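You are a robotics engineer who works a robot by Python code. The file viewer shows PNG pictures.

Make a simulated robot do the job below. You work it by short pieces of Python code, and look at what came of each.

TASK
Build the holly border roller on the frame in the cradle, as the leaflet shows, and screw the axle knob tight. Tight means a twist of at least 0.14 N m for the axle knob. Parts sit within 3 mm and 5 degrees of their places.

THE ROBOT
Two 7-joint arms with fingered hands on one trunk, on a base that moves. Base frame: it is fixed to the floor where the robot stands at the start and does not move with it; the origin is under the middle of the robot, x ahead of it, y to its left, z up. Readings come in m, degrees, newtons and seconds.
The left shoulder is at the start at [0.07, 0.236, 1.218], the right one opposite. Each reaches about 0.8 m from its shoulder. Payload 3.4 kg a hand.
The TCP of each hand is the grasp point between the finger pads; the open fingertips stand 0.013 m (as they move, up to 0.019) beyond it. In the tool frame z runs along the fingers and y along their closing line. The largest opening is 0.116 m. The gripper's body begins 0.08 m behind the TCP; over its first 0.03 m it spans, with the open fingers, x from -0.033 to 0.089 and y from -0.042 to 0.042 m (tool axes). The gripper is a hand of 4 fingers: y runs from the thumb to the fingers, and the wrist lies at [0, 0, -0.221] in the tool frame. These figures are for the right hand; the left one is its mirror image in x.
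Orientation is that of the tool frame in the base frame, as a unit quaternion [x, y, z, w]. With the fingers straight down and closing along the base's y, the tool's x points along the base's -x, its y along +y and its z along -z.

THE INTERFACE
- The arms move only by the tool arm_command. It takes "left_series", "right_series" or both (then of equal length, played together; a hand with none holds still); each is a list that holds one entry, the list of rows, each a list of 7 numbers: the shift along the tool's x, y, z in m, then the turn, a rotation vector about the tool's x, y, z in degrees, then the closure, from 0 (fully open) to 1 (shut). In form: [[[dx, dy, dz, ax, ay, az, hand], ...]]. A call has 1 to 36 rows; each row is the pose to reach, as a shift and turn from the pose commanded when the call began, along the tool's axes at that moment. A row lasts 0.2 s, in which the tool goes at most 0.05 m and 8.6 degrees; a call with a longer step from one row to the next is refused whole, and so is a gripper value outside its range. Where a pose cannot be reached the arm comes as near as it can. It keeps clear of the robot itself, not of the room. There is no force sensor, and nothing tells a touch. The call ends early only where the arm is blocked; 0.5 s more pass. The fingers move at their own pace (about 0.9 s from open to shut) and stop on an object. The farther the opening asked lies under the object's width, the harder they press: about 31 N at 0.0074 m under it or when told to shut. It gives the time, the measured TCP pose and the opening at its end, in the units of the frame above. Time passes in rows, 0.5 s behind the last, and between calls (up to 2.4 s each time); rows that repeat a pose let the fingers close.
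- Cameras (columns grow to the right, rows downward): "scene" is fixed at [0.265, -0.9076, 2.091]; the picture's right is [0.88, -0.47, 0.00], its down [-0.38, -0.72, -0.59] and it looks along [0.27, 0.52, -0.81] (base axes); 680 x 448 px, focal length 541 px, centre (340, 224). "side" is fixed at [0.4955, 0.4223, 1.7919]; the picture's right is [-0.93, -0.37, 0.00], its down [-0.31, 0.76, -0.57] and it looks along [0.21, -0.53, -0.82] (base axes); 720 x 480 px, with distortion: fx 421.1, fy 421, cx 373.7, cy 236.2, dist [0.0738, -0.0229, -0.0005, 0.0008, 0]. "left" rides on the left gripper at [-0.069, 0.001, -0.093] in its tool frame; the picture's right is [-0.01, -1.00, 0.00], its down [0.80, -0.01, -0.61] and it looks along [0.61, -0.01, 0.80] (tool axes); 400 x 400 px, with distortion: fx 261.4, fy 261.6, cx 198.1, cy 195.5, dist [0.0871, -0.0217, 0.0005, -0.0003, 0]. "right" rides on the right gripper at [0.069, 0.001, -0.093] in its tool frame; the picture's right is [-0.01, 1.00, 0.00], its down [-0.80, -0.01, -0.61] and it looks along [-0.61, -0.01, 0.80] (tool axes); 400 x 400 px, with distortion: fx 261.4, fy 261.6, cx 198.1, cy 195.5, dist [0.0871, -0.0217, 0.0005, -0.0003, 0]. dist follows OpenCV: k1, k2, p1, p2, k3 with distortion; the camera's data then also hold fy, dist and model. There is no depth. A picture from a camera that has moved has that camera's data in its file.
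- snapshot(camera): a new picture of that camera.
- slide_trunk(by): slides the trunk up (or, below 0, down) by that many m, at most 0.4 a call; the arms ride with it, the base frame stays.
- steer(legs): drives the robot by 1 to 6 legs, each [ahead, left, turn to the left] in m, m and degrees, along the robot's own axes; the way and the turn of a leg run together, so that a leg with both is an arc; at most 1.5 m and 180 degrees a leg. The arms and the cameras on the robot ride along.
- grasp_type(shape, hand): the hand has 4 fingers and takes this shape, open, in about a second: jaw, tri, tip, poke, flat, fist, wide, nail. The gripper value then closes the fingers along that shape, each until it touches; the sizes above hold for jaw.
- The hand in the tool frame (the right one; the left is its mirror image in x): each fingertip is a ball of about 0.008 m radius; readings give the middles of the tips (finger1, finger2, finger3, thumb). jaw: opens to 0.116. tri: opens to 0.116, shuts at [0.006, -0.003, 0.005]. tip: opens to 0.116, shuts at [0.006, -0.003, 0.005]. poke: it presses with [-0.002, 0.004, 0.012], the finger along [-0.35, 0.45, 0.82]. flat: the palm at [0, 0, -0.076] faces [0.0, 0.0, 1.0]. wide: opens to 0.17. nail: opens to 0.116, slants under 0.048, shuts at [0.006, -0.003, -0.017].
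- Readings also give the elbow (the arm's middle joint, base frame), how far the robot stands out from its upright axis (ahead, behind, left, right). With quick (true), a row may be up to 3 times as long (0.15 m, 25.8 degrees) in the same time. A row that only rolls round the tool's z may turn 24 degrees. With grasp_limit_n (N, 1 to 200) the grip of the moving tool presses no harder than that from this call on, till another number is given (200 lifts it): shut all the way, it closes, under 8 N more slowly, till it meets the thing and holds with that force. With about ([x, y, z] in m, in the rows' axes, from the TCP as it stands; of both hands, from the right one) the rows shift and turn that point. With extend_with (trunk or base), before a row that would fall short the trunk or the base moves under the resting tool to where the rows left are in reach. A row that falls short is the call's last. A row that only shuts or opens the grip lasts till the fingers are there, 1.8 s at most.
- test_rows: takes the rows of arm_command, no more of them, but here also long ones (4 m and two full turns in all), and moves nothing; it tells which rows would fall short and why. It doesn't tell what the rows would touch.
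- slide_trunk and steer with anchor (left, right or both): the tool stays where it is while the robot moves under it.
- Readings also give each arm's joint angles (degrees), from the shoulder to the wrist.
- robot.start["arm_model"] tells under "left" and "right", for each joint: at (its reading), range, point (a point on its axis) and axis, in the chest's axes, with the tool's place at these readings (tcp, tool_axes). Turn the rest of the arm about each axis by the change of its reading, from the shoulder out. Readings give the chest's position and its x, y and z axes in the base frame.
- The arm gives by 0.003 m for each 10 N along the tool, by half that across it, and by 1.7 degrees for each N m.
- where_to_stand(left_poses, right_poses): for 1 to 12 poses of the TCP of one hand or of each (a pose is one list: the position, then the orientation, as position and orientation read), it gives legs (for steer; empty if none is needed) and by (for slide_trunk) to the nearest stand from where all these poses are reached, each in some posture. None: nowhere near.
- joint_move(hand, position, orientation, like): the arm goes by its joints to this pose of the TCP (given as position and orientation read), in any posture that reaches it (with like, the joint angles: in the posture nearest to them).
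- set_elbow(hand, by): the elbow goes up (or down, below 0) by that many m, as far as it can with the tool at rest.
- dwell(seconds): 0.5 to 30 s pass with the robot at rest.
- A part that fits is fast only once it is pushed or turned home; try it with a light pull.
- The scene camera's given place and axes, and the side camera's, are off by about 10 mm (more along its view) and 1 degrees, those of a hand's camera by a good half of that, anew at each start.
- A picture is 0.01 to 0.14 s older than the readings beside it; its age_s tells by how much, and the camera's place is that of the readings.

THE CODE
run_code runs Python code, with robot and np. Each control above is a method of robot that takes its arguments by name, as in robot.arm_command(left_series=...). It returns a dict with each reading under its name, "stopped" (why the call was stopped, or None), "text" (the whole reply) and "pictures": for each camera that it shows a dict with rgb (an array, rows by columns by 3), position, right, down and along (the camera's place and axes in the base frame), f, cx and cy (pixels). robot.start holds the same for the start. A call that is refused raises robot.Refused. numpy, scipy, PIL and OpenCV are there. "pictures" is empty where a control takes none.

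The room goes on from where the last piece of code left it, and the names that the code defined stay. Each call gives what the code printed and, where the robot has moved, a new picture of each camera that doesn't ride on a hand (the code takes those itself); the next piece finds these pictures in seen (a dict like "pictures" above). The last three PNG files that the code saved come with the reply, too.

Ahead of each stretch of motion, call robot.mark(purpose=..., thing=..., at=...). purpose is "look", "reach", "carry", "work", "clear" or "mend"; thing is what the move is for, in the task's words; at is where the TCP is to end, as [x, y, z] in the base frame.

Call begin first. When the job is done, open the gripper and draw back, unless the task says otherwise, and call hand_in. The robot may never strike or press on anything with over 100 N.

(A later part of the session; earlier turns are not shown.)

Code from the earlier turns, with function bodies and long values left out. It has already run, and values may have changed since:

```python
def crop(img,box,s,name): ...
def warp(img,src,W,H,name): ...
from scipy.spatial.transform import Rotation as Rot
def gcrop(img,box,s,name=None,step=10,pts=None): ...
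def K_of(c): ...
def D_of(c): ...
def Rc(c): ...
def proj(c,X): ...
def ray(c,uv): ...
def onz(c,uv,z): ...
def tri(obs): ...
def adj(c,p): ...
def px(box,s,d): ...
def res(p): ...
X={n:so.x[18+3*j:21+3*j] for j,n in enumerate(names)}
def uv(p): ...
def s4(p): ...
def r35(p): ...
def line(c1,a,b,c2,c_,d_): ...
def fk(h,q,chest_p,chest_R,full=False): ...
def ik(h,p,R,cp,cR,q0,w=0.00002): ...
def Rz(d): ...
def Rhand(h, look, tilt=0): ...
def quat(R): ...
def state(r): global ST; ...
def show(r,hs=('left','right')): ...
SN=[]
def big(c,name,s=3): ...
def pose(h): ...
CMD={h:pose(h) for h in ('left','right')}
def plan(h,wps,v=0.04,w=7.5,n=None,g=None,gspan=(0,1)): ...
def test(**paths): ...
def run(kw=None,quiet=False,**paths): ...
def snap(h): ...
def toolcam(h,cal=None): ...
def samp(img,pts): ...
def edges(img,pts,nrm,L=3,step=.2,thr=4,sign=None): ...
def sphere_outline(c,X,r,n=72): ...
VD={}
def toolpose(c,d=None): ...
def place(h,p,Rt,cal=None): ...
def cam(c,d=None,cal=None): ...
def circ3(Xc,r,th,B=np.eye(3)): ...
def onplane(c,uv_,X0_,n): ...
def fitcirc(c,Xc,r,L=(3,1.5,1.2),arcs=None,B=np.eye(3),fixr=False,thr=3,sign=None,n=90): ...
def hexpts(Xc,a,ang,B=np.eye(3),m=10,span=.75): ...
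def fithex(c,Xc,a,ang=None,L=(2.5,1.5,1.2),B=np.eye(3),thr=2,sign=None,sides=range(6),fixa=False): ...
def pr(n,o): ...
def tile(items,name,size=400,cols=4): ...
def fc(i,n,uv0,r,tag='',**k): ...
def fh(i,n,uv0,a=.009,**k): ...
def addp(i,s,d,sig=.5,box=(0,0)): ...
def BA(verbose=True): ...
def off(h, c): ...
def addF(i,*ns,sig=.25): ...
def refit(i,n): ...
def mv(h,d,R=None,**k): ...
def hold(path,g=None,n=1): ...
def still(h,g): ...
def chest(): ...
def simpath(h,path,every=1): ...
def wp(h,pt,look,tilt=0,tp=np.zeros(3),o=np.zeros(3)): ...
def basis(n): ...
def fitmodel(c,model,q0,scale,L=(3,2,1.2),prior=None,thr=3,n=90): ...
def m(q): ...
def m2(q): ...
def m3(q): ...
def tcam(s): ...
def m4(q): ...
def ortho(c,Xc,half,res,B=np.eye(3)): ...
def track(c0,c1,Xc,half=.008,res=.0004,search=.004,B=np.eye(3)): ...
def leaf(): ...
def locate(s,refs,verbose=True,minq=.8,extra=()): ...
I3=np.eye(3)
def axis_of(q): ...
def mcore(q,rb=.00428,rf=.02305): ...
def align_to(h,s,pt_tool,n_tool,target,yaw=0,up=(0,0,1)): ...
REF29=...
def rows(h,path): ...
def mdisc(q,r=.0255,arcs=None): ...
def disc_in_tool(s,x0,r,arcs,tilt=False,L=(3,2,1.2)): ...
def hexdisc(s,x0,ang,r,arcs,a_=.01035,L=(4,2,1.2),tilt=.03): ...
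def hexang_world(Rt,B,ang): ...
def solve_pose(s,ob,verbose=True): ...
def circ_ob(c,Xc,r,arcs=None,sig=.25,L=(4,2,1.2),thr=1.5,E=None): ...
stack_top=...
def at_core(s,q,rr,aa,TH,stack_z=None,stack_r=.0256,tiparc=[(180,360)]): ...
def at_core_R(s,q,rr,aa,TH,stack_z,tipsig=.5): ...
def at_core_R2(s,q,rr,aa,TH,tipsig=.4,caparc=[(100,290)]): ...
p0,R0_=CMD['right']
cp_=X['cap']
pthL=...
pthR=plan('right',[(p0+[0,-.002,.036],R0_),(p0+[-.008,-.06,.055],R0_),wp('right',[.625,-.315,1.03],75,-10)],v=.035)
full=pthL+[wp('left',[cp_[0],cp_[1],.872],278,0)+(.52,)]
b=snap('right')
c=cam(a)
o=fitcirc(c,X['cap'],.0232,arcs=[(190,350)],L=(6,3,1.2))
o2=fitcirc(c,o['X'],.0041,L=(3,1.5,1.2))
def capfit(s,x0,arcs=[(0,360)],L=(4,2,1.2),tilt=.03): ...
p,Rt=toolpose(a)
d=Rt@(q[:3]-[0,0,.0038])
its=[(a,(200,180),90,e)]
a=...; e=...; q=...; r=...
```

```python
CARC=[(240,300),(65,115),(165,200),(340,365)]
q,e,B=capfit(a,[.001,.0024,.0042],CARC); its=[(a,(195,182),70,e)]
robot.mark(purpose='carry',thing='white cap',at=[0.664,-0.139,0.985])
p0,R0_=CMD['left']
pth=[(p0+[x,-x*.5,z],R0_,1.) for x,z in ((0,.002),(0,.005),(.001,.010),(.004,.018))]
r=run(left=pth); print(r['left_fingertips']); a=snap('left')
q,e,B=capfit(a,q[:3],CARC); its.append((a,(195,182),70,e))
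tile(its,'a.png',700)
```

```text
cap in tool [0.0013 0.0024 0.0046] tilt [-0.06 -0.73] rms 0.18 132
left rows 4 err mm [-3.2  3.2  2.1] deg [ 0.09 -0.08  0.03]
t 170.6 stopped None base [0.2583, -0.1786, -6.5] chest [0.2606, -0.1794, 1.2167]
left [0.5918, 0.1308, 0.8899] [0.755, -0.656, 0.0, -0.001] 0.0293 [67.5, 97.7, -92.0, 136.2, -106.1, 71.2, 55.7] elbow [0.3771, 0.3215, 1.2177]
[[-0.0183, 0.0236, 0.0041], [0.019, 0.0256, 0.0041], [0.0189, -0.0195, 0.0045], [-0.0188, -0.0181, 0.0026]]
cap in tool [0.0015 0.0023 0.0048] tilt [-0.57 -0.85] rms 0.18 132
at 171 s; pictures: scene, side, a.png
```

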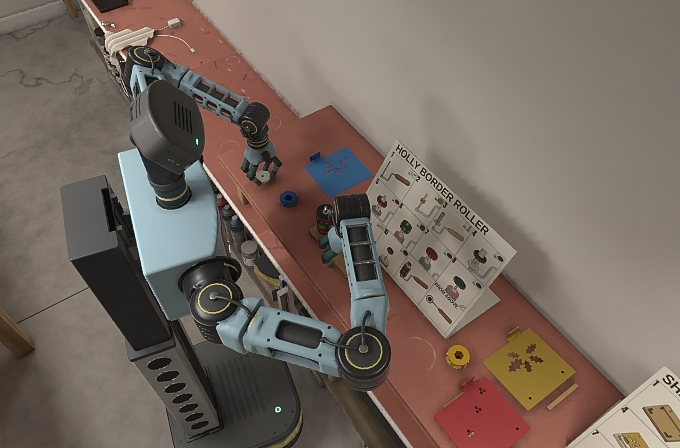

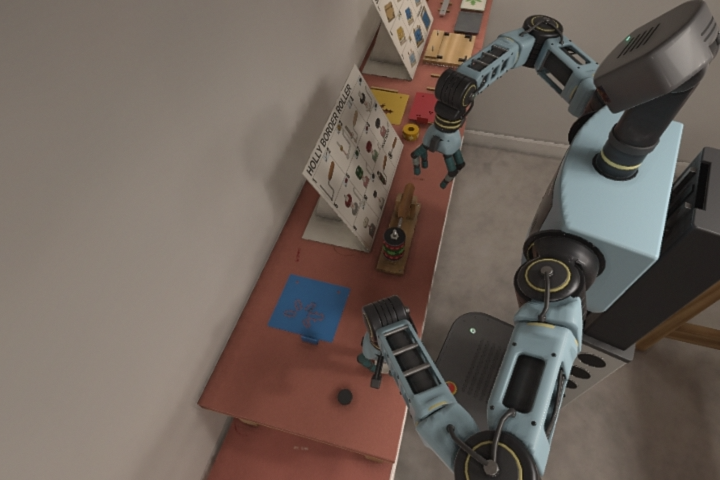

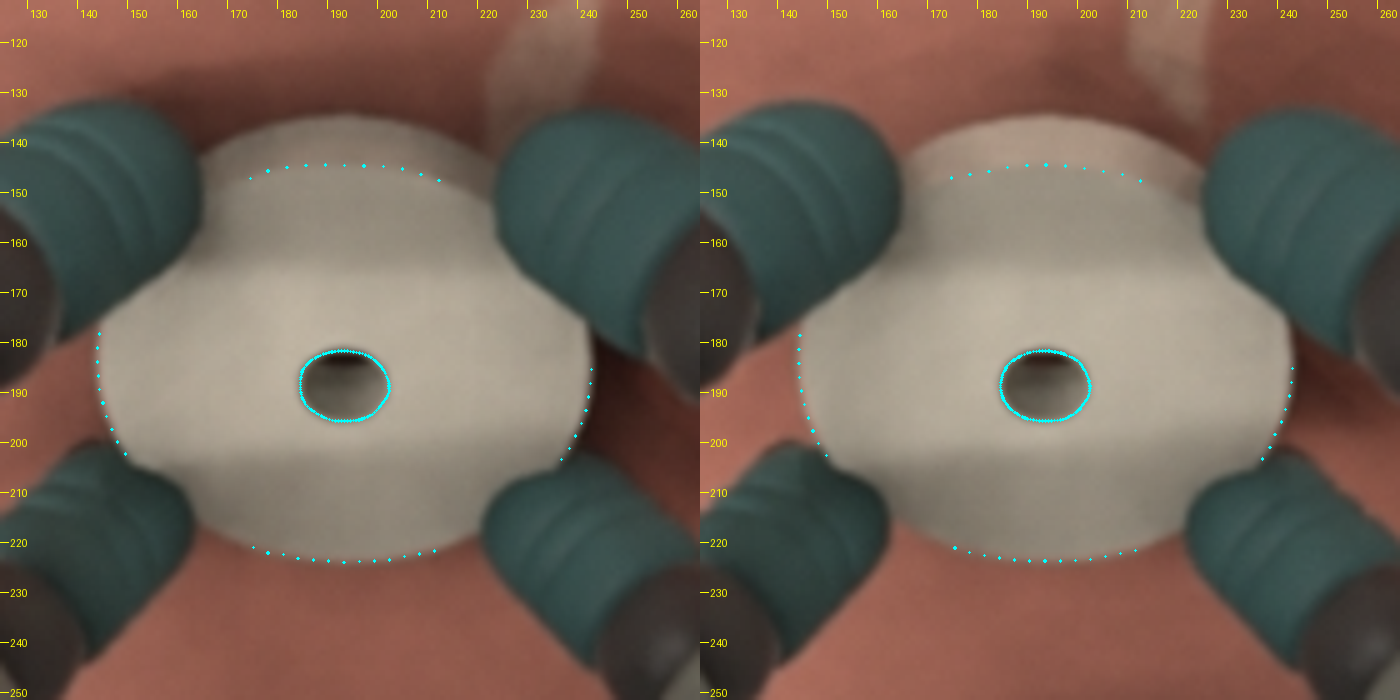

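```python
c=tcam(a)
for th_ in (.008,.009,.010):
    print(th_,proj(c,q[:3]+[-.0232,0,th_]))
qf,sd_,ef,rm=fitmodel(c,lambda t:[(q[:3]+[0,0,t[0]],.0232,np.diag([1.,-1,-1]),[(65,115)])],[.009],[1e-3],thr=1.5); TH=float(qf[0]); print('TH',TH,rm)
DB=q[:3]+[0,0,TH]; tp_=X['tip']; oL=np.array([-.003,.0005,.001]); LK=272
pth=plan('left',[wp('left',[.615,.115,.915],278,0,DB,oL),wp('left',[.655,.03,.985],276,0,DB,oL),wp('left',[.664,-.07,1.016],273,0,DB,oL),wp('left',[tp_[0],tp_[1]+.012,1.017],LK,0,DB,oL),wp('left',[tp_[0],tp_[1],1.008],LK,0,DB,oL)],v=.033)
pth+=[wp('left',[tp_[0],tp_[1],z],LK,0,DB,oL)+(1.,) for z in (1.002,.999)]
t=robot.test_rows(left_series=[rows('left',pth)])['text']; print(len(pth),t); simpath('left',pth,3)
print(np.array([p_+R_@DB for p_,R_,g in pth]).round(3))
if t.startswith('every'):
    r=run(left=pth); print(r['left_fingertips']); a=snap('left'); b=snap('right'); print(a['id'],b['id']); big(a,'a.png',2.5); tile([(b,(205,275),45,None)],'b.png',900)
```

```text
0.008 [[194.1312 135.7723]]
0.009 [[194.1758 134.7972]]
0.01 [[194.2197 133.8349]]
TH 0.008984818601835932 0.04057341842473544
14 every row is in reach
left fingertips at the last pose, as now bent (base frame): [[0.643, -0.119, 1.009], [0.642, -0.157, 1.009], [0.687, -0.155, 1.009], [0.684, -0.118, 1.01]]
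0 [  69.   95.  -90.  134. -104.   74.   56.] 0.0 elbow [0.389 0.321 1.215] wrist [0.604 0.125 1.123]
3 [ 77.  83. -82. 131. -94.  87.  61.] 0.0 elbow [0.444 0.308 1.207] wrist [0.645 0.079 1.19 ]
6 [ 82.  65. -78. 126. -90.  96.  72.] 0.0 elbow [0.522 0.265 1.203] wrist [ 0.665 -0.002  1.234]
9 [ 85.  45. -78. 118. -89.  99.  82.] 0.0 elbow [0.586 0.194 1.203] wrist [ 0.67  -0.095  1.251]
12 [ 85.  36. -81. 113. -92.  97.  85.] 0.0 elbow [0.606 0.157 1.199] wrist [ 0.67  -0.138  1.236]
13 [ 84.  36. -81. 113. -92.  97.  85.] 0.0 elbow [0.606 0.158 1.198] wrist [ 0.67  -0.138  1.233]
[[ 0.602  0.124  0.888]
 [ 0.617  0.115  0.913]
 [ 0.631  0.1    0.935]
 [ 0.643  0.078  0.955]
 [ 0.653  0.051  0.973]
 [ 0.659  0.025  0.986]
 [ 0.663 -0.004  0.999]
 [ 0.665 -0.034  1.009]
 [ 0.667 -0.065  1.015]
 [ 0.667 -0.097  1.016]
 [ 0.668 -0.127  1.016]
 [ 0.668 -0.14   1.007]
 [ 0.668 -0.14   1.001]
 [ 0.668 -0.14   0.998]]
left rows 14 err mm [-1.2  1.6  0.9] deg [0.08 0.08 0.27]
t 174.6 stopped None base [0.2583, -0.1786, -6.5] chest [0.26, -0.1814, 1.2207]
left [0.6685, -0.1368, 1.0127] [0.721, -0.693, -0.001, 0.0] 0.0281 [87.3, 37.3, -84.4, 114.6, -90.4, 94.5, 85.9] elbow [0.6032, 0.1613, 1.2109]
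[[-0.0183, 0.0236, 0.0041], [0.019, 0.0256, 0.0041], [0.0189, -0.0195, 0.0045], [-0.0191, -0.0176, 0.0042]]
108 109
at 175 s; pictures: scene, side, a.png, b.png
```

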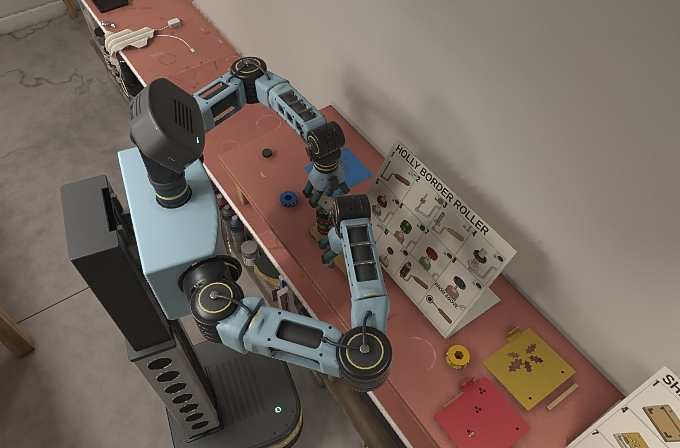

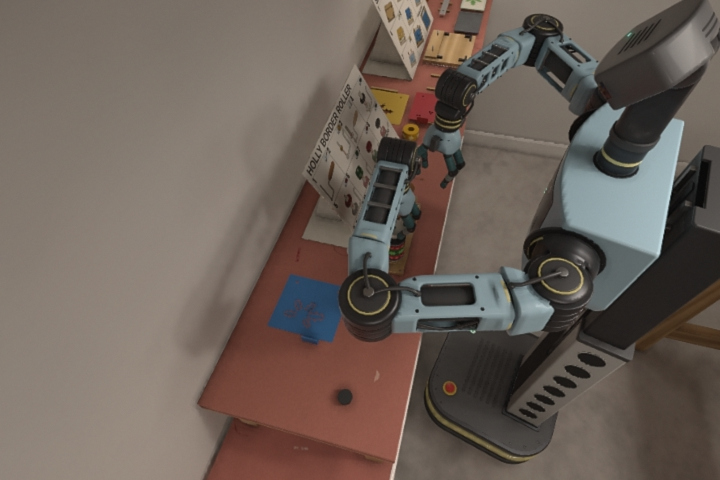

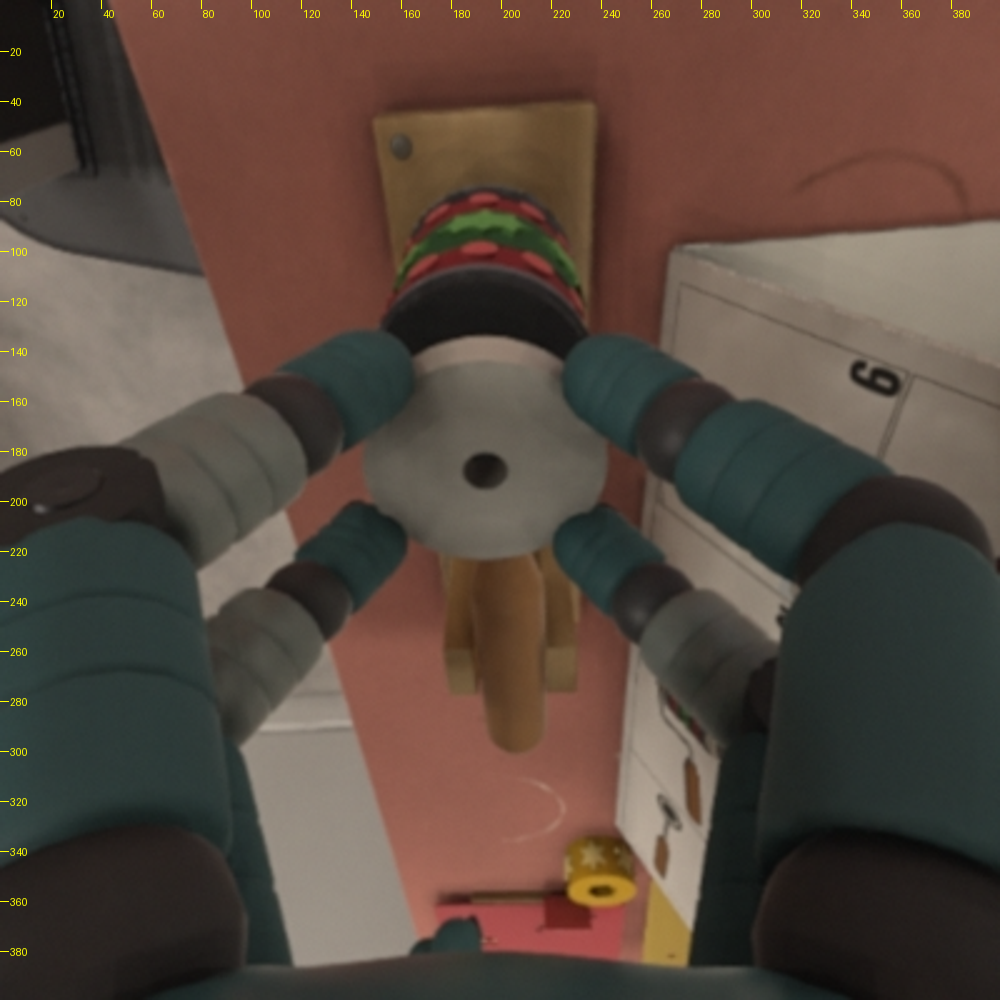

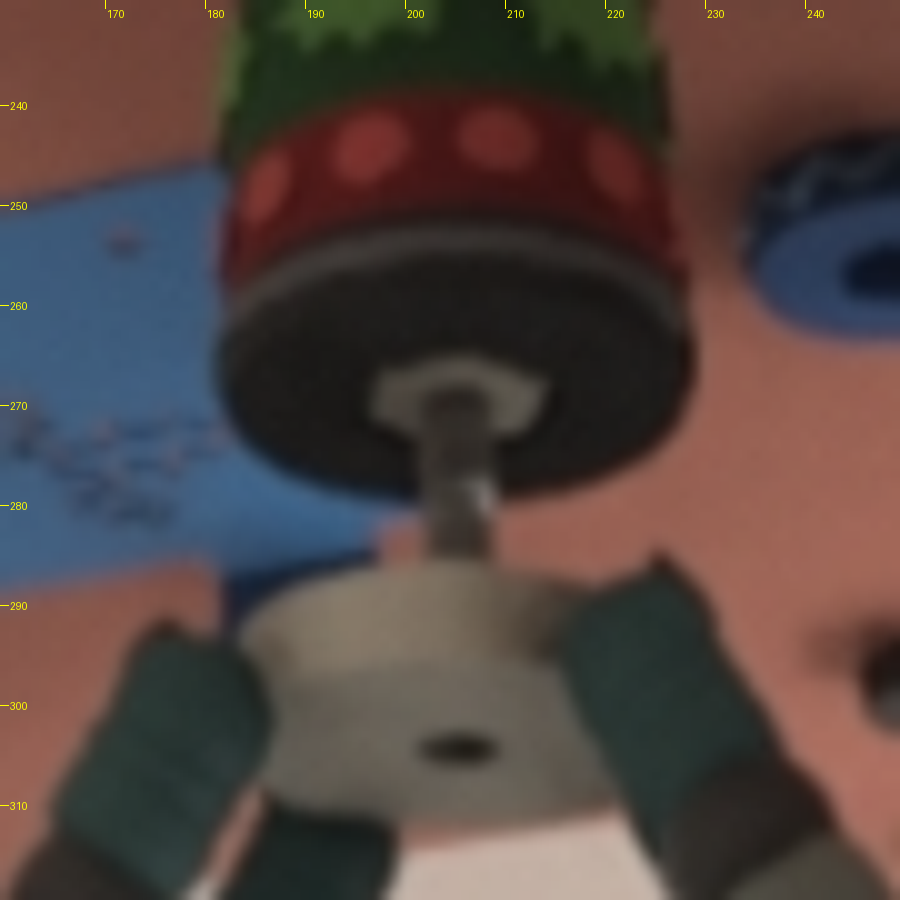

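```python
VD[a['id']]=np.zeros(6); c=cam(a); E=[]
BT=np.r_[X['ctop'][:2],.9720]
ob=[circ_ob(c,X['s1'],.0037,E=E,L=(3,1.5,1.2))]
# earlier left pictures from about this place, for tracking fixed things
for k in range(len(SN)):
    s=SN[k]
    if s['h']=='left' and np.linalg.norm(s['tcp']-a['tcp'])<.04: print(k,s['tcp'].round(4),k in VD and VD[k].round(4))
q,e,B=capfit(a,q[:3],CARC); DB=q[:3]-B[:,2]*TH
p,Rt=toolpose(a); print('raw bottom - tip',(p+Rt@DB-X['tip'])*1e3)
print([ (r_[0]['id'],r_[1].round(3)) for r_ in REF29])
locate(b,REF29); b0=SN[104]; locate(b0,REF29)
c0=cam(b0); ot=fitcirc(c0,X['tip'],.0031,arcs=[(200,340)],L=(2,1.2),fixr=True,thr=1.5); print('tip seen',(ot['X']-X['tip'])*1e3)
cb=cam(b); oh=fitcirc(cb,p+Rt@q[:3],.0041,L=(2,1.2),thr=1.5,fixr=True); print('hole seen',(oh['X']-X['tip'])*1e3)
ob0=fitcirc(cb,BT,.0257,arcs=[(185,240),(300,355)],L=(2,1.2),thr=1.5); print('black seen',(ob0['X']-BT)*1e3,ob0['r'])
tile([(b0,(205,275),30,np.vstack([ot['e'],proj(c0,X['tip'])])),(b,(205,285),30,np.vstack([oh['e'],ob0['e'],proj(cb,X['tip']+[0,0,.0144])])),(a,(195,110),70,np.vstack(E+[proj(c,circ3(BT,.0257,np.linspace(0,6.28,90),I3))]))],'a.png',600)
```

```text
r 0.00378 rms 0.1 shift [-0.7  0.6  0. ]
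21 [ 0.6653 -0.1254  1.0155] [-0.0003  0.      0.0001  0.0001  0.0004  0.    ]
22 [ 0.6651 -0.1241  0.987 ] [ 0.0011 -0.0003 -0.0001  0.0006  0.0008  0.0005]
46 [ 0.6641 -0.1396  0.9913] [-0.0003 -0.0007  0.0003 -0.     -0.0006 -0.0004]
48 [ 0.6652 -0.1379  0.9773] False
58 [ 0.6653 -0.1373  0.9913] [ 0.0001 -0.0006  0.0003  0.     -0.0009 -0.0002]
60 [ 0.664  -0.1378  0.976 ] False
108 [ 0.6685 -0.1368  1.0127] [0. 0. 0. 0. 0. 0.]
cap in tool [0.0016 0.0022 0.0055] tilt [-1.29 -0.46] rms 0.21 130
raw bottom - tip [0.5931 1.1031 3.9489]
[(29, array([ 0.659, -0.333,  0.871])), (29, array([ 0.635, -0.111,  0.871])), (29, array([0.625, 0.025, 0.873])), (29, array([ 0.759, -0.003,  0.86 ])), (29, array([0.587, 0.13 , 0.868])), (29, array([ 0.73 , -0.14 ,  0.863])), (29, array([ 0.763, -0.296,  0.889])), (29, array([ 0.763, -0.195,  0.91 ])), (29, array([ 0.774, -0.148,  0.938])), (29, array([ 0.758, -0.347,  0.871])), (29, array([ 0.748, -0.196,  0.885]))]
locate 8 of 11 [-0.15 -0.44 -1.02] [-0.01  0.02  0.08] res [[-0.12, -0.03], [0.11, -0.09], [0.02, 0.07], [0.17, -0.02], [-0.02, 0.02], [-0.03, -0.01], [0.07, 0.09], [-0.07, -0.18]]
locate 9 of 11 [ 0.46 -0.31  0.1 ] [0.03 0.   0.09] res [[-0.23, 0.04], [0.17, -0.14], [-0.13, 0.33], [-0.04, 0.21], [0.27, -0.02], [0.14, -0.24], [-0.03, -0.05], [0.06, 0.08], [-0.09, -0.09]]
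tip seen [-0.1916 -1.8099  0.    ]
hole seen [ 1.2317  2.4083 12.931 ]
black seen [-0.5266 -1.7452  0.    ] 0.025098971724997008
at 175 s; pictures: a.png
```

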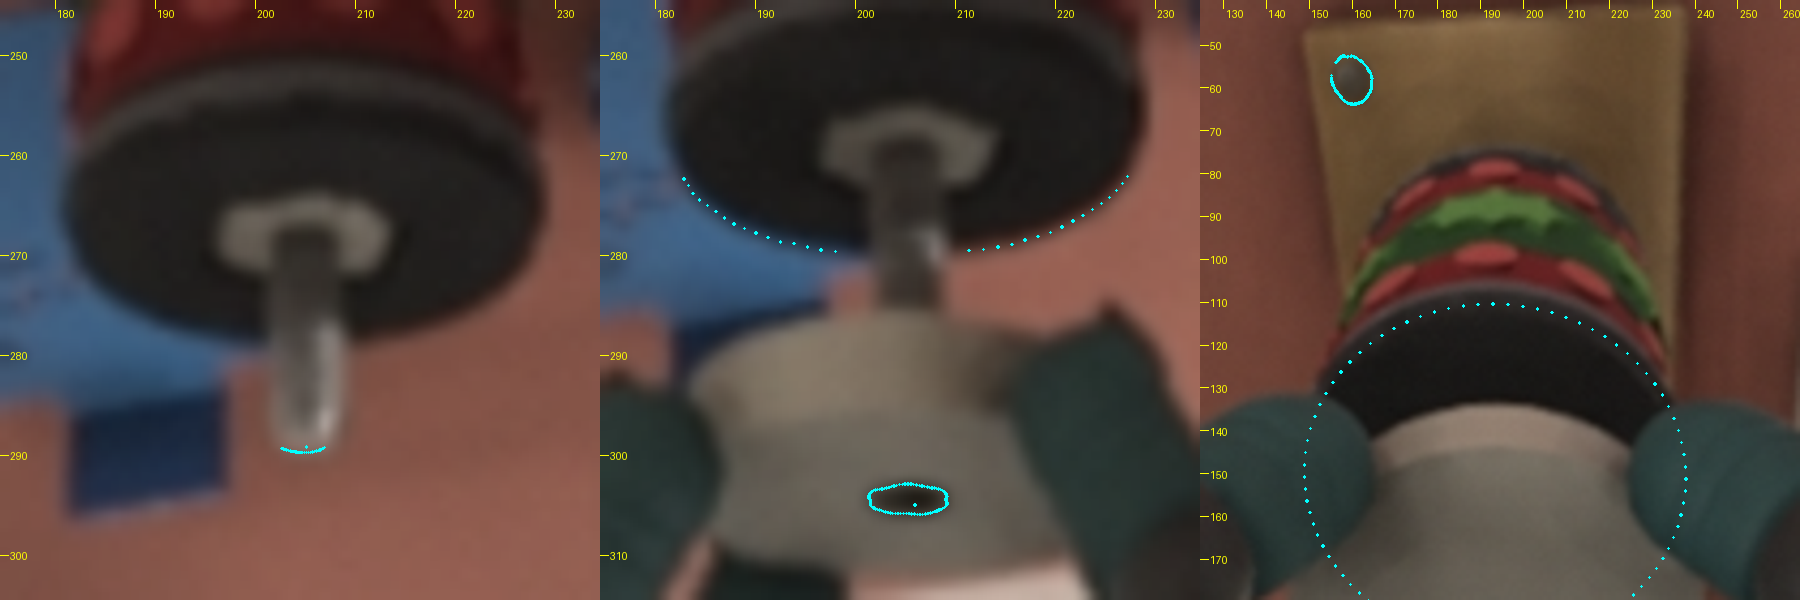

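```python
BL=[r_[3] for r_ in REF29][6]; print(BL)
s58=SN[58]; c58=cam(s58); ca=cam(a)
def leafpt(c,uv): return onplane(c,np.array([uv],float),X['lf1'],BL[:,2])[0]
P6=leafpt(ca,(350,150)); Pc1=onz(ca,[(149.5,47.5)],.871)[0]; Pc2=onz(ca,[(237.5,41)],.871)[0]; Pcr=onz(ca,[(212,318)],.859)[0]; Pl=leafpt(ca,(272,113))
REF58=[(s58,X['s1'],.006,I3),(s58,P6,.012,BL),(s58,Pc1,.006,I3),(s58,Pc2,.006,I3),(s58,X['lf1'],.008,I3),(s58,Pcr,.02,I3),(s58,X['yellow'],.02,I3)]
REF46=[(SN[46],)+r_[1:] for r_ in REF58]
for RF in (REF58,REF46):
    locate(a,RF); p,Rt=toolpose(a); print('bottom - tip',(p+Rt@DB-X['tip'])*1e3)
c=cam(a); o=fitcirc(c,BT,.0257,arcs=[(50,130)],L=(1.5,1.2),thr=1.2,fixr=True); print('black',(o['X']-BT)*1e3)
big(c58,'a.png',2)
```

```text
[[ 0.1149 -0.4961  0.8607]
 [-0.9934 -0.0574  0.0995]
 [ 0.     -0.8664 -0.4994]]
locate 5 of 7 [ 0.75 -0.78  0.34] [-0.01 -0.03 -0.04] res [[0.27, 0.15], [0.0, 0.11], [0.06, -0.33], [-0.28, -0.19], [-0.01, 0.32]]
bottom - tip [1.3494 0.3275 4.2885]
locate 5 of 7 [ 0.68 -1.08  0.32] [-0.02 -0.02 -0.04] res [[0.01, -0.31], [0.1, 0.08], [0.4, 0.08], [-0.13, -0.11], [-0.34, 0.47]]
bottom - tip [1.2786 0.0151 4.2695]
black [0.2169 0.4173 0.    ]
at 175 s; pictures: a.png
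```

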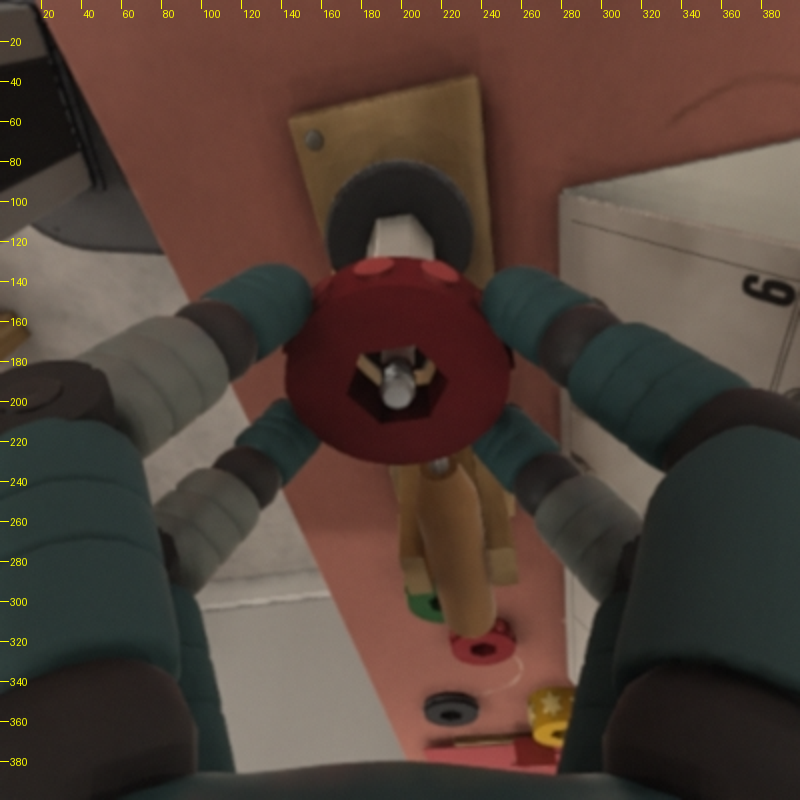

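```python
p0,R0_=CMD['left']
pth=[(p0+[-.0009,0,-z],R0_,1.) for z in (.001,.0025,.004,.0055,.0075,.010)]
r=run(left=pth); print(r['left_fingertips']); a=snap('left'); b=snap('right')
q2,e2,B2=capfit(a,q[:3],CARC)
tile([(a,(195,175),70,e),(b,(205,280),40,None)],'a.png',750)
```

```text
left rows 6 err mm [-2.4  1.4  1.6] deg [0.   0.   0.27]
t 176.1 stopped None base [0.2583, -0.1786, -6.5] chest [0.26, -0.1817, 1.2207]
left [0.6664, -0.137, 1.0034] [0.721, -0.693, 0.0, 0.0] 0.028 [86.4, 37.4, -85.1, 115.2, -91.6, 93.6, 86.4] elbow [0.6061, 0.1607, 1.2042]
[[-0.0183, 0.0236, 0.0041], [0.019, 0.0256, 0.0041], [0.0189, -0.0195, 0.0045], [-0.0191, -0.0176, 0.0042]]
cap in tool [0.0018 0.0022 0.0057] tilt [-1.28  0.33] rms 0.22 131
at 176 s; pictures: scene, side, a.png
```

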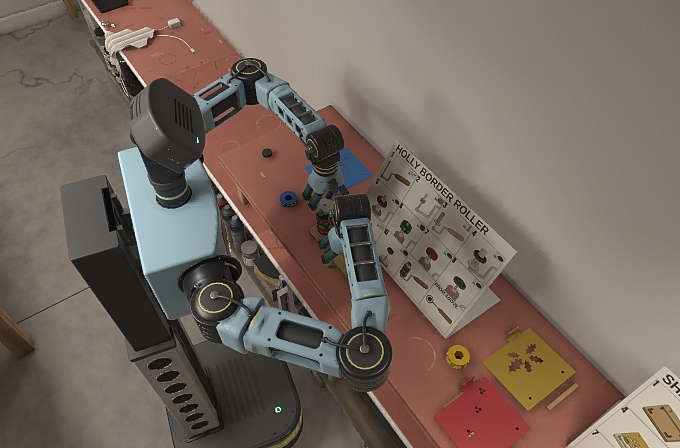

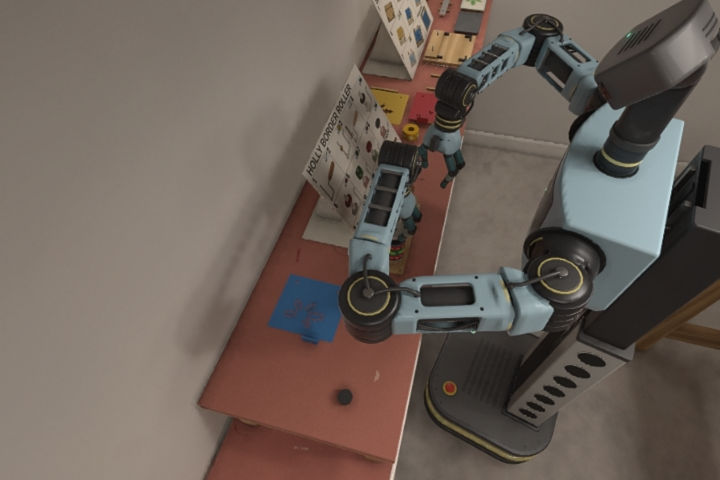

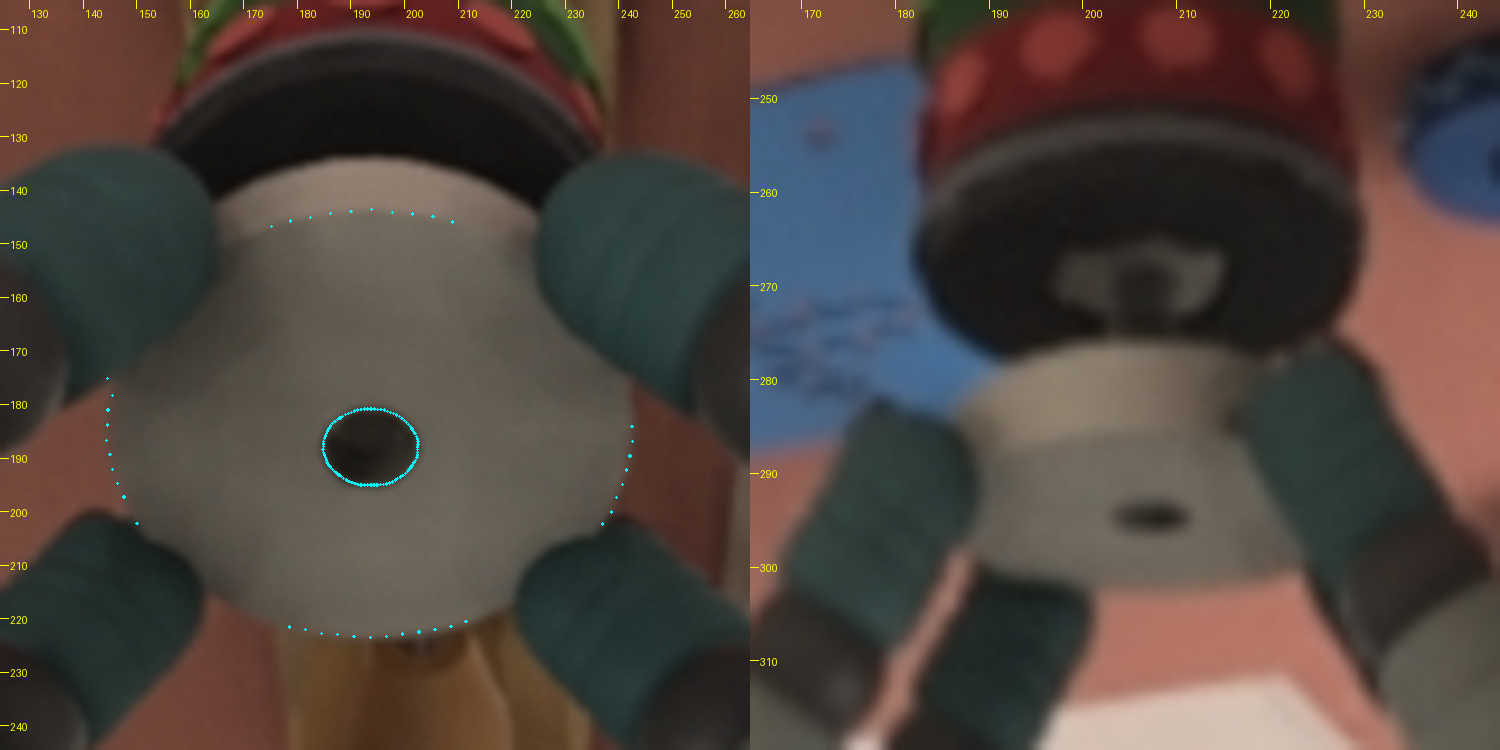

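```python
p0,R0_=CMD['left']
pth=[(p0+[0,0,-z],R0_,1.) for z in (.003,.007,.011,.014,.0158)]
r=run(left=pth); a=snap('left'); b=snap('right')
robot.mark(purpose='clear',thing='white cap',at=[0.667,-0.137,0.987])
its=[(a,(198,180),90,e),(b,(205,270),40,None)]
if not r['stopped']:
    r=run(left=still('left',.55)); a=snap('left'); b=snap('right'); print(a['id'],b['id']); its+=[(a,(198,180),90,e),(b,(205,270),40,None)]
    locate(b,REF29); q2,e2=stack_top(cam(b),.9815,r=.0232,arcs=[(200,245),(295,340)]); its[-1]=(b,(205,270),40,e2)
    locate(a,REF58); q3,e3=stack_top(cam(a),.9815,r=.0232,arcs=[(0,359.9)]); its[-2]=(a,(198,180),90,e3)
tile(its,'a.png',650,2)
```

```text
left rows 5 err mm [-2.9  1.4  1.8] deg [0.   0.   0.11]
t 177.6 stopped None base [0.2583, -0.1786, -6.5] chest [0.2597, -0.1816, 1.2207]
left [0.6659, -0.137, 0.9878] [0.72, -0.694, 0.0, 0.0] 0.0276 [84.8, 37.5, -86.4, 115.0, -93.7, 92.0, 86.1] elbow [0.6024, 0.1634, 1.1995]
left rows 1 err mm [-2.7  1.8  1.7] deg [0.08 0.08 0.27]
t 178.8 stopped None base [0.2583, -0.1786, -6.5] chest [0.26, -0.1814, 1.2207]
left [0.6661, -0.1366, 0.9877] [0.721, -0.693, -0.001, 0.0] 0.0527 [84.8, 37.5, -86.4, 115.0, -93.7, 92.1, 86.1] elbow [0.6024, 0.1634, 1.1995]
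114 115
locate 8 of 11 [-0.16 -0.4  -0.98] [-0.01  0.02  0.06] res [[-0.17, -0.09], [0.1, 0.07], [-0.03, 0.02], [0.14, -0.02], [-0.02, -0.0], [0.04, -0.02], [0.03, 0.12], [-0.02, -0.17]]
stack top [ 0.6644 -0.1394  0.9812] 0.05592931442509316
locate 4 of 7 [ 0.39 -0.94  0.11] [-0.01 -0.    0.01] res [[0.09, 0.09], [0.01, 0.06], [-0.05, -0.27], [-0.02, 0.11]]
stack top [ 0.6647 -0.1399  0.9804] 0.12639323652231532
at 179 s; pictures: scene, side, a.png
```

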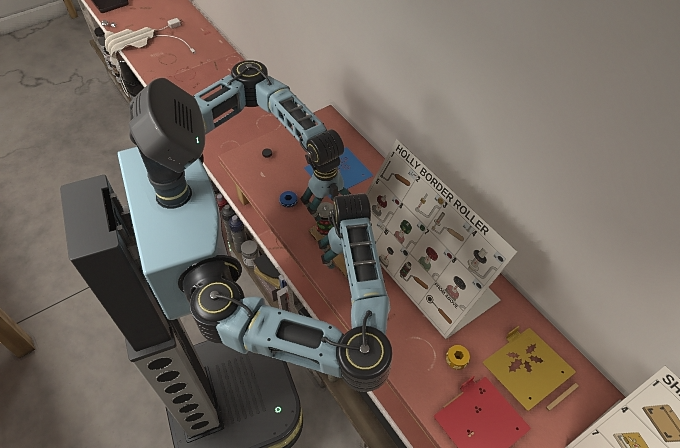

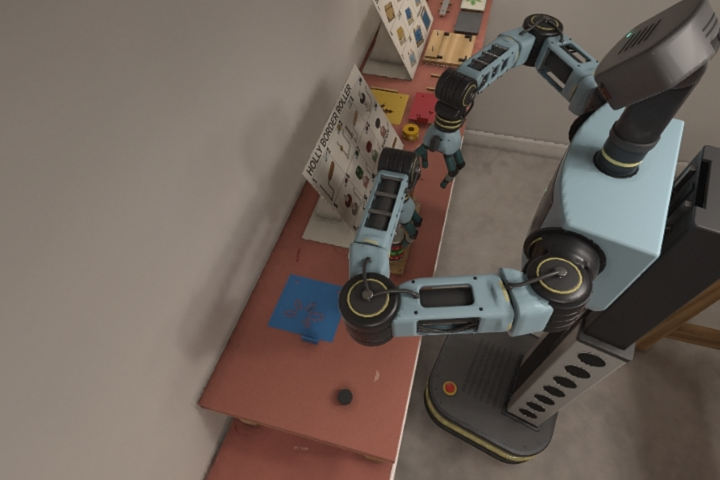

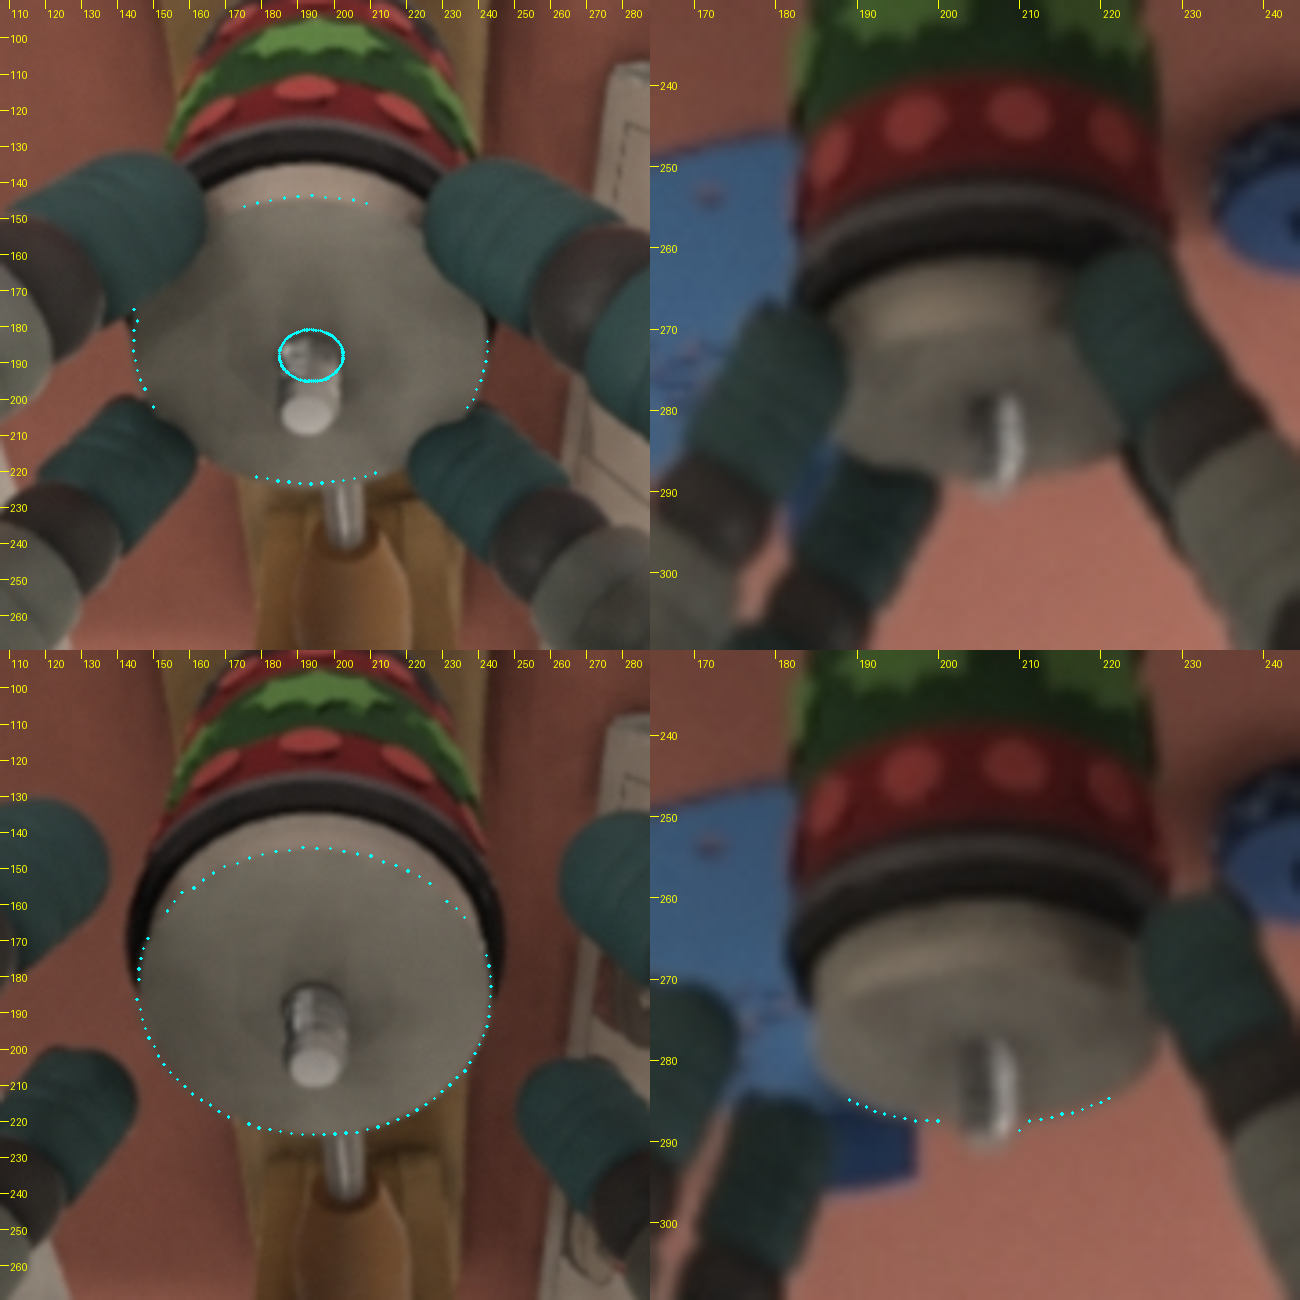

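```python
p0,R0_=CMD['left']; kn=X['knob']; oL=np.array([-.003,.0015,.002]); LK=345
pthL=plan('left',[(p0+[0,.002,.032],R0_),wp('left',[.668,-.07,1.028],285,0,o=oL),wp('left',[.66,.09,1.0],322,0,o=oL),wp('left',[.648,.195,.95],342,0,o=oL),wp('left',[kn[0],kn[1],.915],LK,0,o=oL)],v=.04,g=.66,gspan=(.3,.8))
t=robot.test_rows(left_series=[rows('left',pthL)])['text']; print(len(pthL),t); simpath('left',pthL,3); print(np.array([x[0] for x in pthL]).round(3))
if t.startswith('every'):
    robot.mark(purpose='reach',thing='axle knob',at=[0.644,0.223,0.876])
    r=run(left=pthL); a=snap('left'); b=snap('right'); print(a['id'],b['id']); big(a,'a.png',2.5)
    c=cam(a); tile([(a,proj(c,kn)[0],45,None),(b,(205,270),40,None)],'b.png',800)
```

```text
13 every row is in reach
left fingertips at the last pose, as now bent (base frame): [[0.617, 0.195, 0.909], [0.653, 0.184, 0.909], [0.671, 0.251, 0.91], [0.635, 0.26, 0.91]]
0 [ 86.  37. -84. 114. -91.  95.  85.] 0.0 elbow [0.604 0.159 1.208] wrist [ 0.669 -0.138  1.231]
3 [ 86.  56. -81. 122. -89.  96.  94.] 0.0 elbow [0.552 0.236 1.214] wrist [ 0.671 -0.043  1.246]
6 [ 84.  75. -82. 126. -90.  93. 101.] 0.0 elbow [0.481 0.29  1.215] wrist [0.666 0.048 1.23 ]
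9 [ 81.  92. -86. 124. -92.  86. 102.] 0.0 elbow [0.402 0.316 1.22 ] wrist [0.657 0.15  1.196]
12 [ 75.  99. -92. 117. -96.  74. 100.] 0.0 elbow [0.372 0.32  1.223] wrist [0.647 0.222 1.134]
[[ 0.669 -0.138  1.01 ]
 [ 0.67  -0.121  1.023]
 [ 0.671 -0.077  1.026]
 [ 0.671 -0.043  1.025]
 [ 0.67  -0.012  1.021]
 [ 0.668  0.018  1.016]
 [ 0.666  0.048  1.009]
 [ 0.664  0.079  1.   ]
 [ 0.661  0.114  0.99 ]
 [ 0.657  0.15   0.975]
 [ 0.652  0.184  0.955]
 [ 0.649  0.211  0.929]
 [ 0.647  0.222  0.913]]
left rows 13 err mm [-1.8  1.5  3.1] deg [-0.08  0.24  0.18]
t 182.0 stopped None base [0.2583, -0.1786, -6.5] chest [0.2594, -0.1797, 1.2169]
left [0.6449, 0.2231, 0.9161] [0.992, -0.129, -0.002, 0.001] 0.0403 [70.7, 100.1, -87.3, 117.7, -94.6, 74.1, 99.9] elbow [0.368, 0.3227, 1.2228]
116 117
at 182 s; pictures: scene, side, a.png, b.png
```

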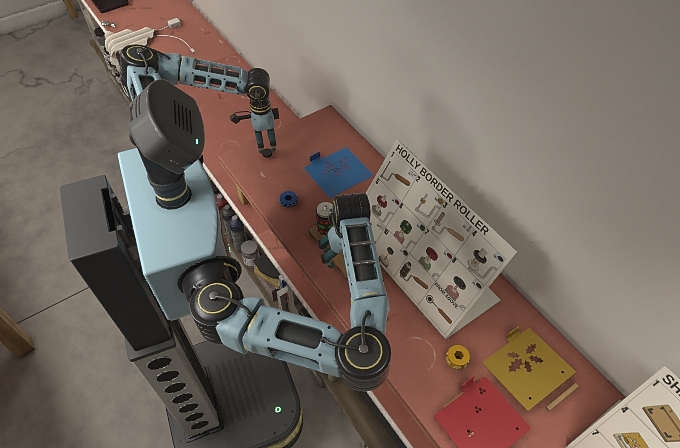

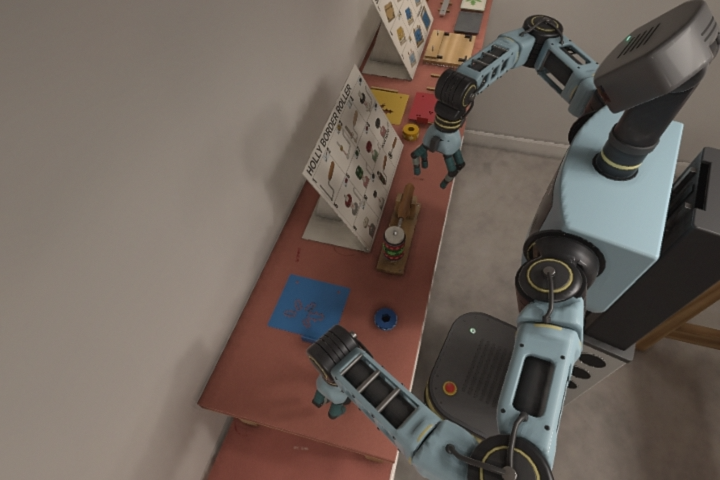

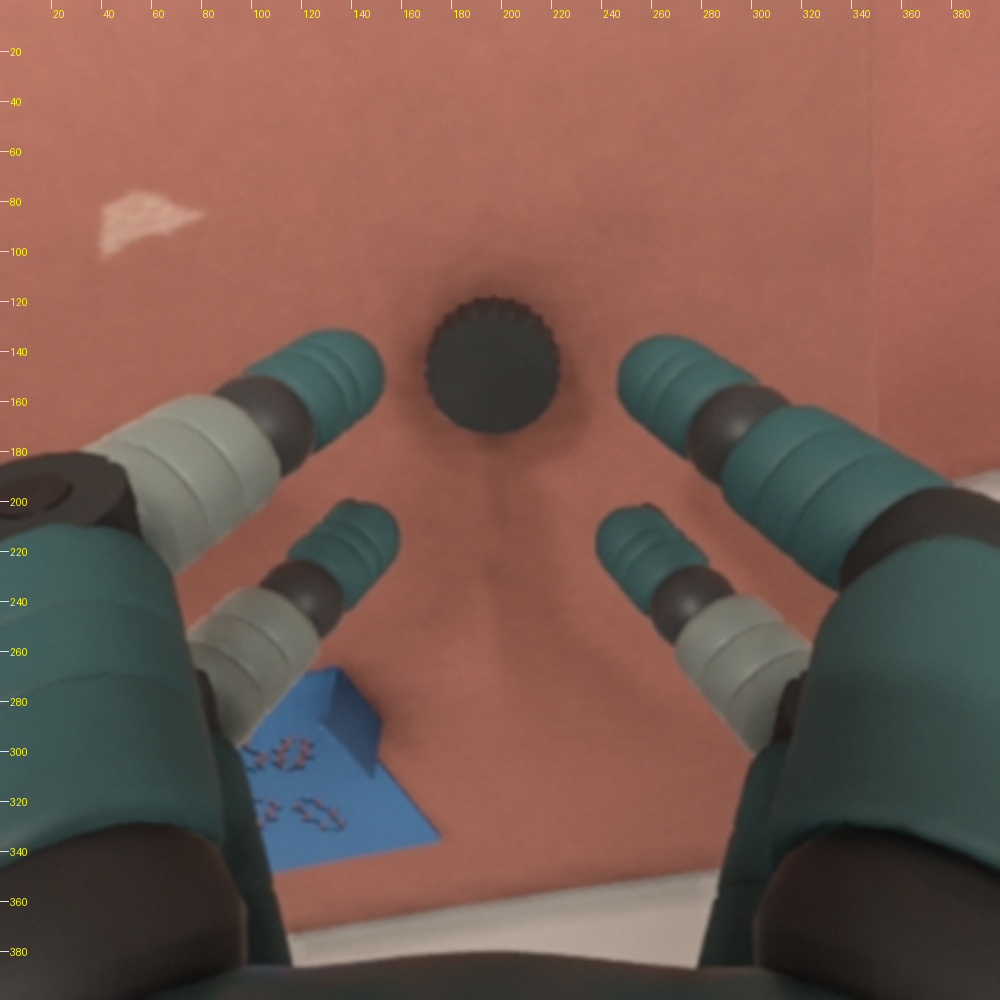

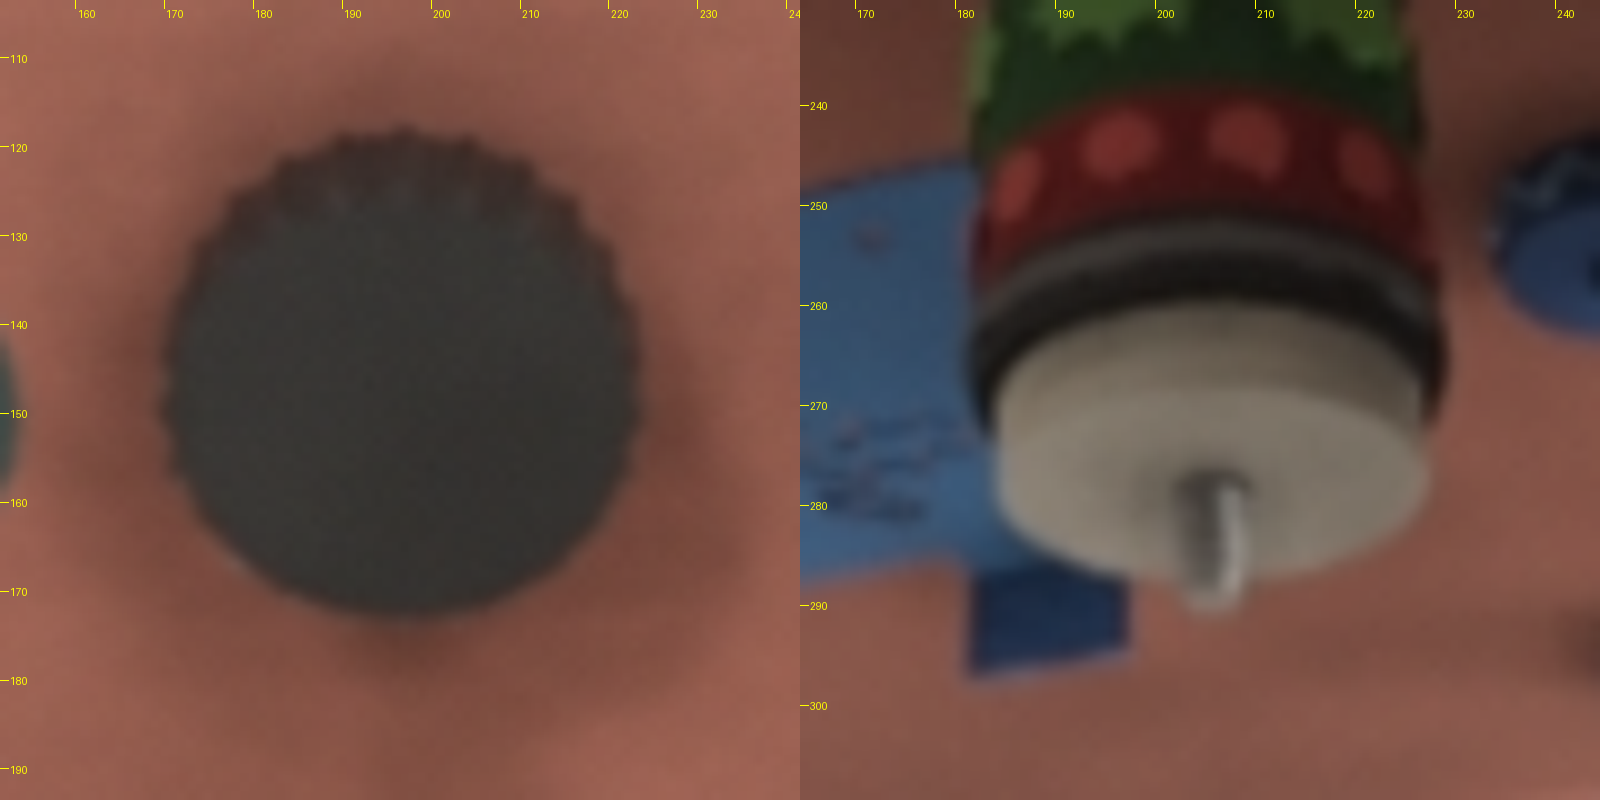

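```python
c=cam(a); o=fitcirc(c,X['knob'],.0153,arcs=[(190,350)],L=(5,2.5,1.2)); pr('rim',o); RK=o['r']
p,Rt=toolpose(a); kt=Rt.T@(o['X']-p); print('in tool',kt,off('left',a))
BD=np.diag([1.,-1,-1]); ct_=tcam(a)
qf,sd_,ef,rm=fitmodel(ct_,lambda t:[(kt+[0,0,t[0]],RK,BD,[(55,125)])],[.014],[1e-3],thr=1.5); print('height',qf,rm)
d=Rt@(kt-[0,0,.001]); print(d)
r=run(left=mv('left',d,v=.016)); print(r['left_fingertips']); a=snap('left'); ct_=tcam(a)
o2=fitcirc(ct_,np.array([0,0,.001]),RK,arcs=[(190,350)],L=(6,3,1.2),B=BD); pr('tool',o2)
c=cam(a); o3=fitcirc(c,o['X'],RK,arcs=[(190,350)],L=(5,2.5,1.2)); pr('rim',o3)
tile([(a,(198,185),70,o2['e'])],'a.png',1000)
```

```text
rim {'X': array([0.6446, 0.2224, 0.8749]), 'r': np.float64(0.0152), 'uv': array([196.6205, 150.8389]), 'rms': np.float64(0.1229), 'n': np.int64(40)}
in tool [0.0005 0.0013 0.0407] [-0.0021  0.0023  0.0026]
height [0.0101] 0.2645283703230911
[-0.0001 -0.0015 -0.0397]
left rows 4 err mm [-2.4  0.9  2.5] deg [-0.08  0.24  0.18]
t 184.0 stopped None base [0.2583, -0.1786, -6.5] chest [0.2596, -0.1797, 1.2169]
left [0.6443, 0.221, 0.8758] [0.992, -0.129, -0.002, 0.001] 0.0403 [66.7, 97.0, -90.6, 115.3, -97.9, 67.5, 101.6] elbow [0.3784, 0.3213, 1.2188]
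[[-0.0185, 0.0284, 0.004], [0.0186, 0.0273, 0.0035], [0.0184, -0.0277, 0.0039], [-0.0184, -0.0278, 0.0044]]
tool {'X': array([ 0.0008, -0.0024,  0.001 ]), 'r': np.float64(0.0158), 'uv': array([203.5828, 192.6404]), 'rms': np.float64(0.2281), 'n': np.int64(38)}
rim {'X': array([0.6442, 0.223 , 0.8749]), 'r': np.float64(0.0156), 'uv': array([203.5632, 192.4505]), 'rms': np.float64(0.219), 'n': np.int64(38)}
at 184 s; pictures: scene, side, a.png
```

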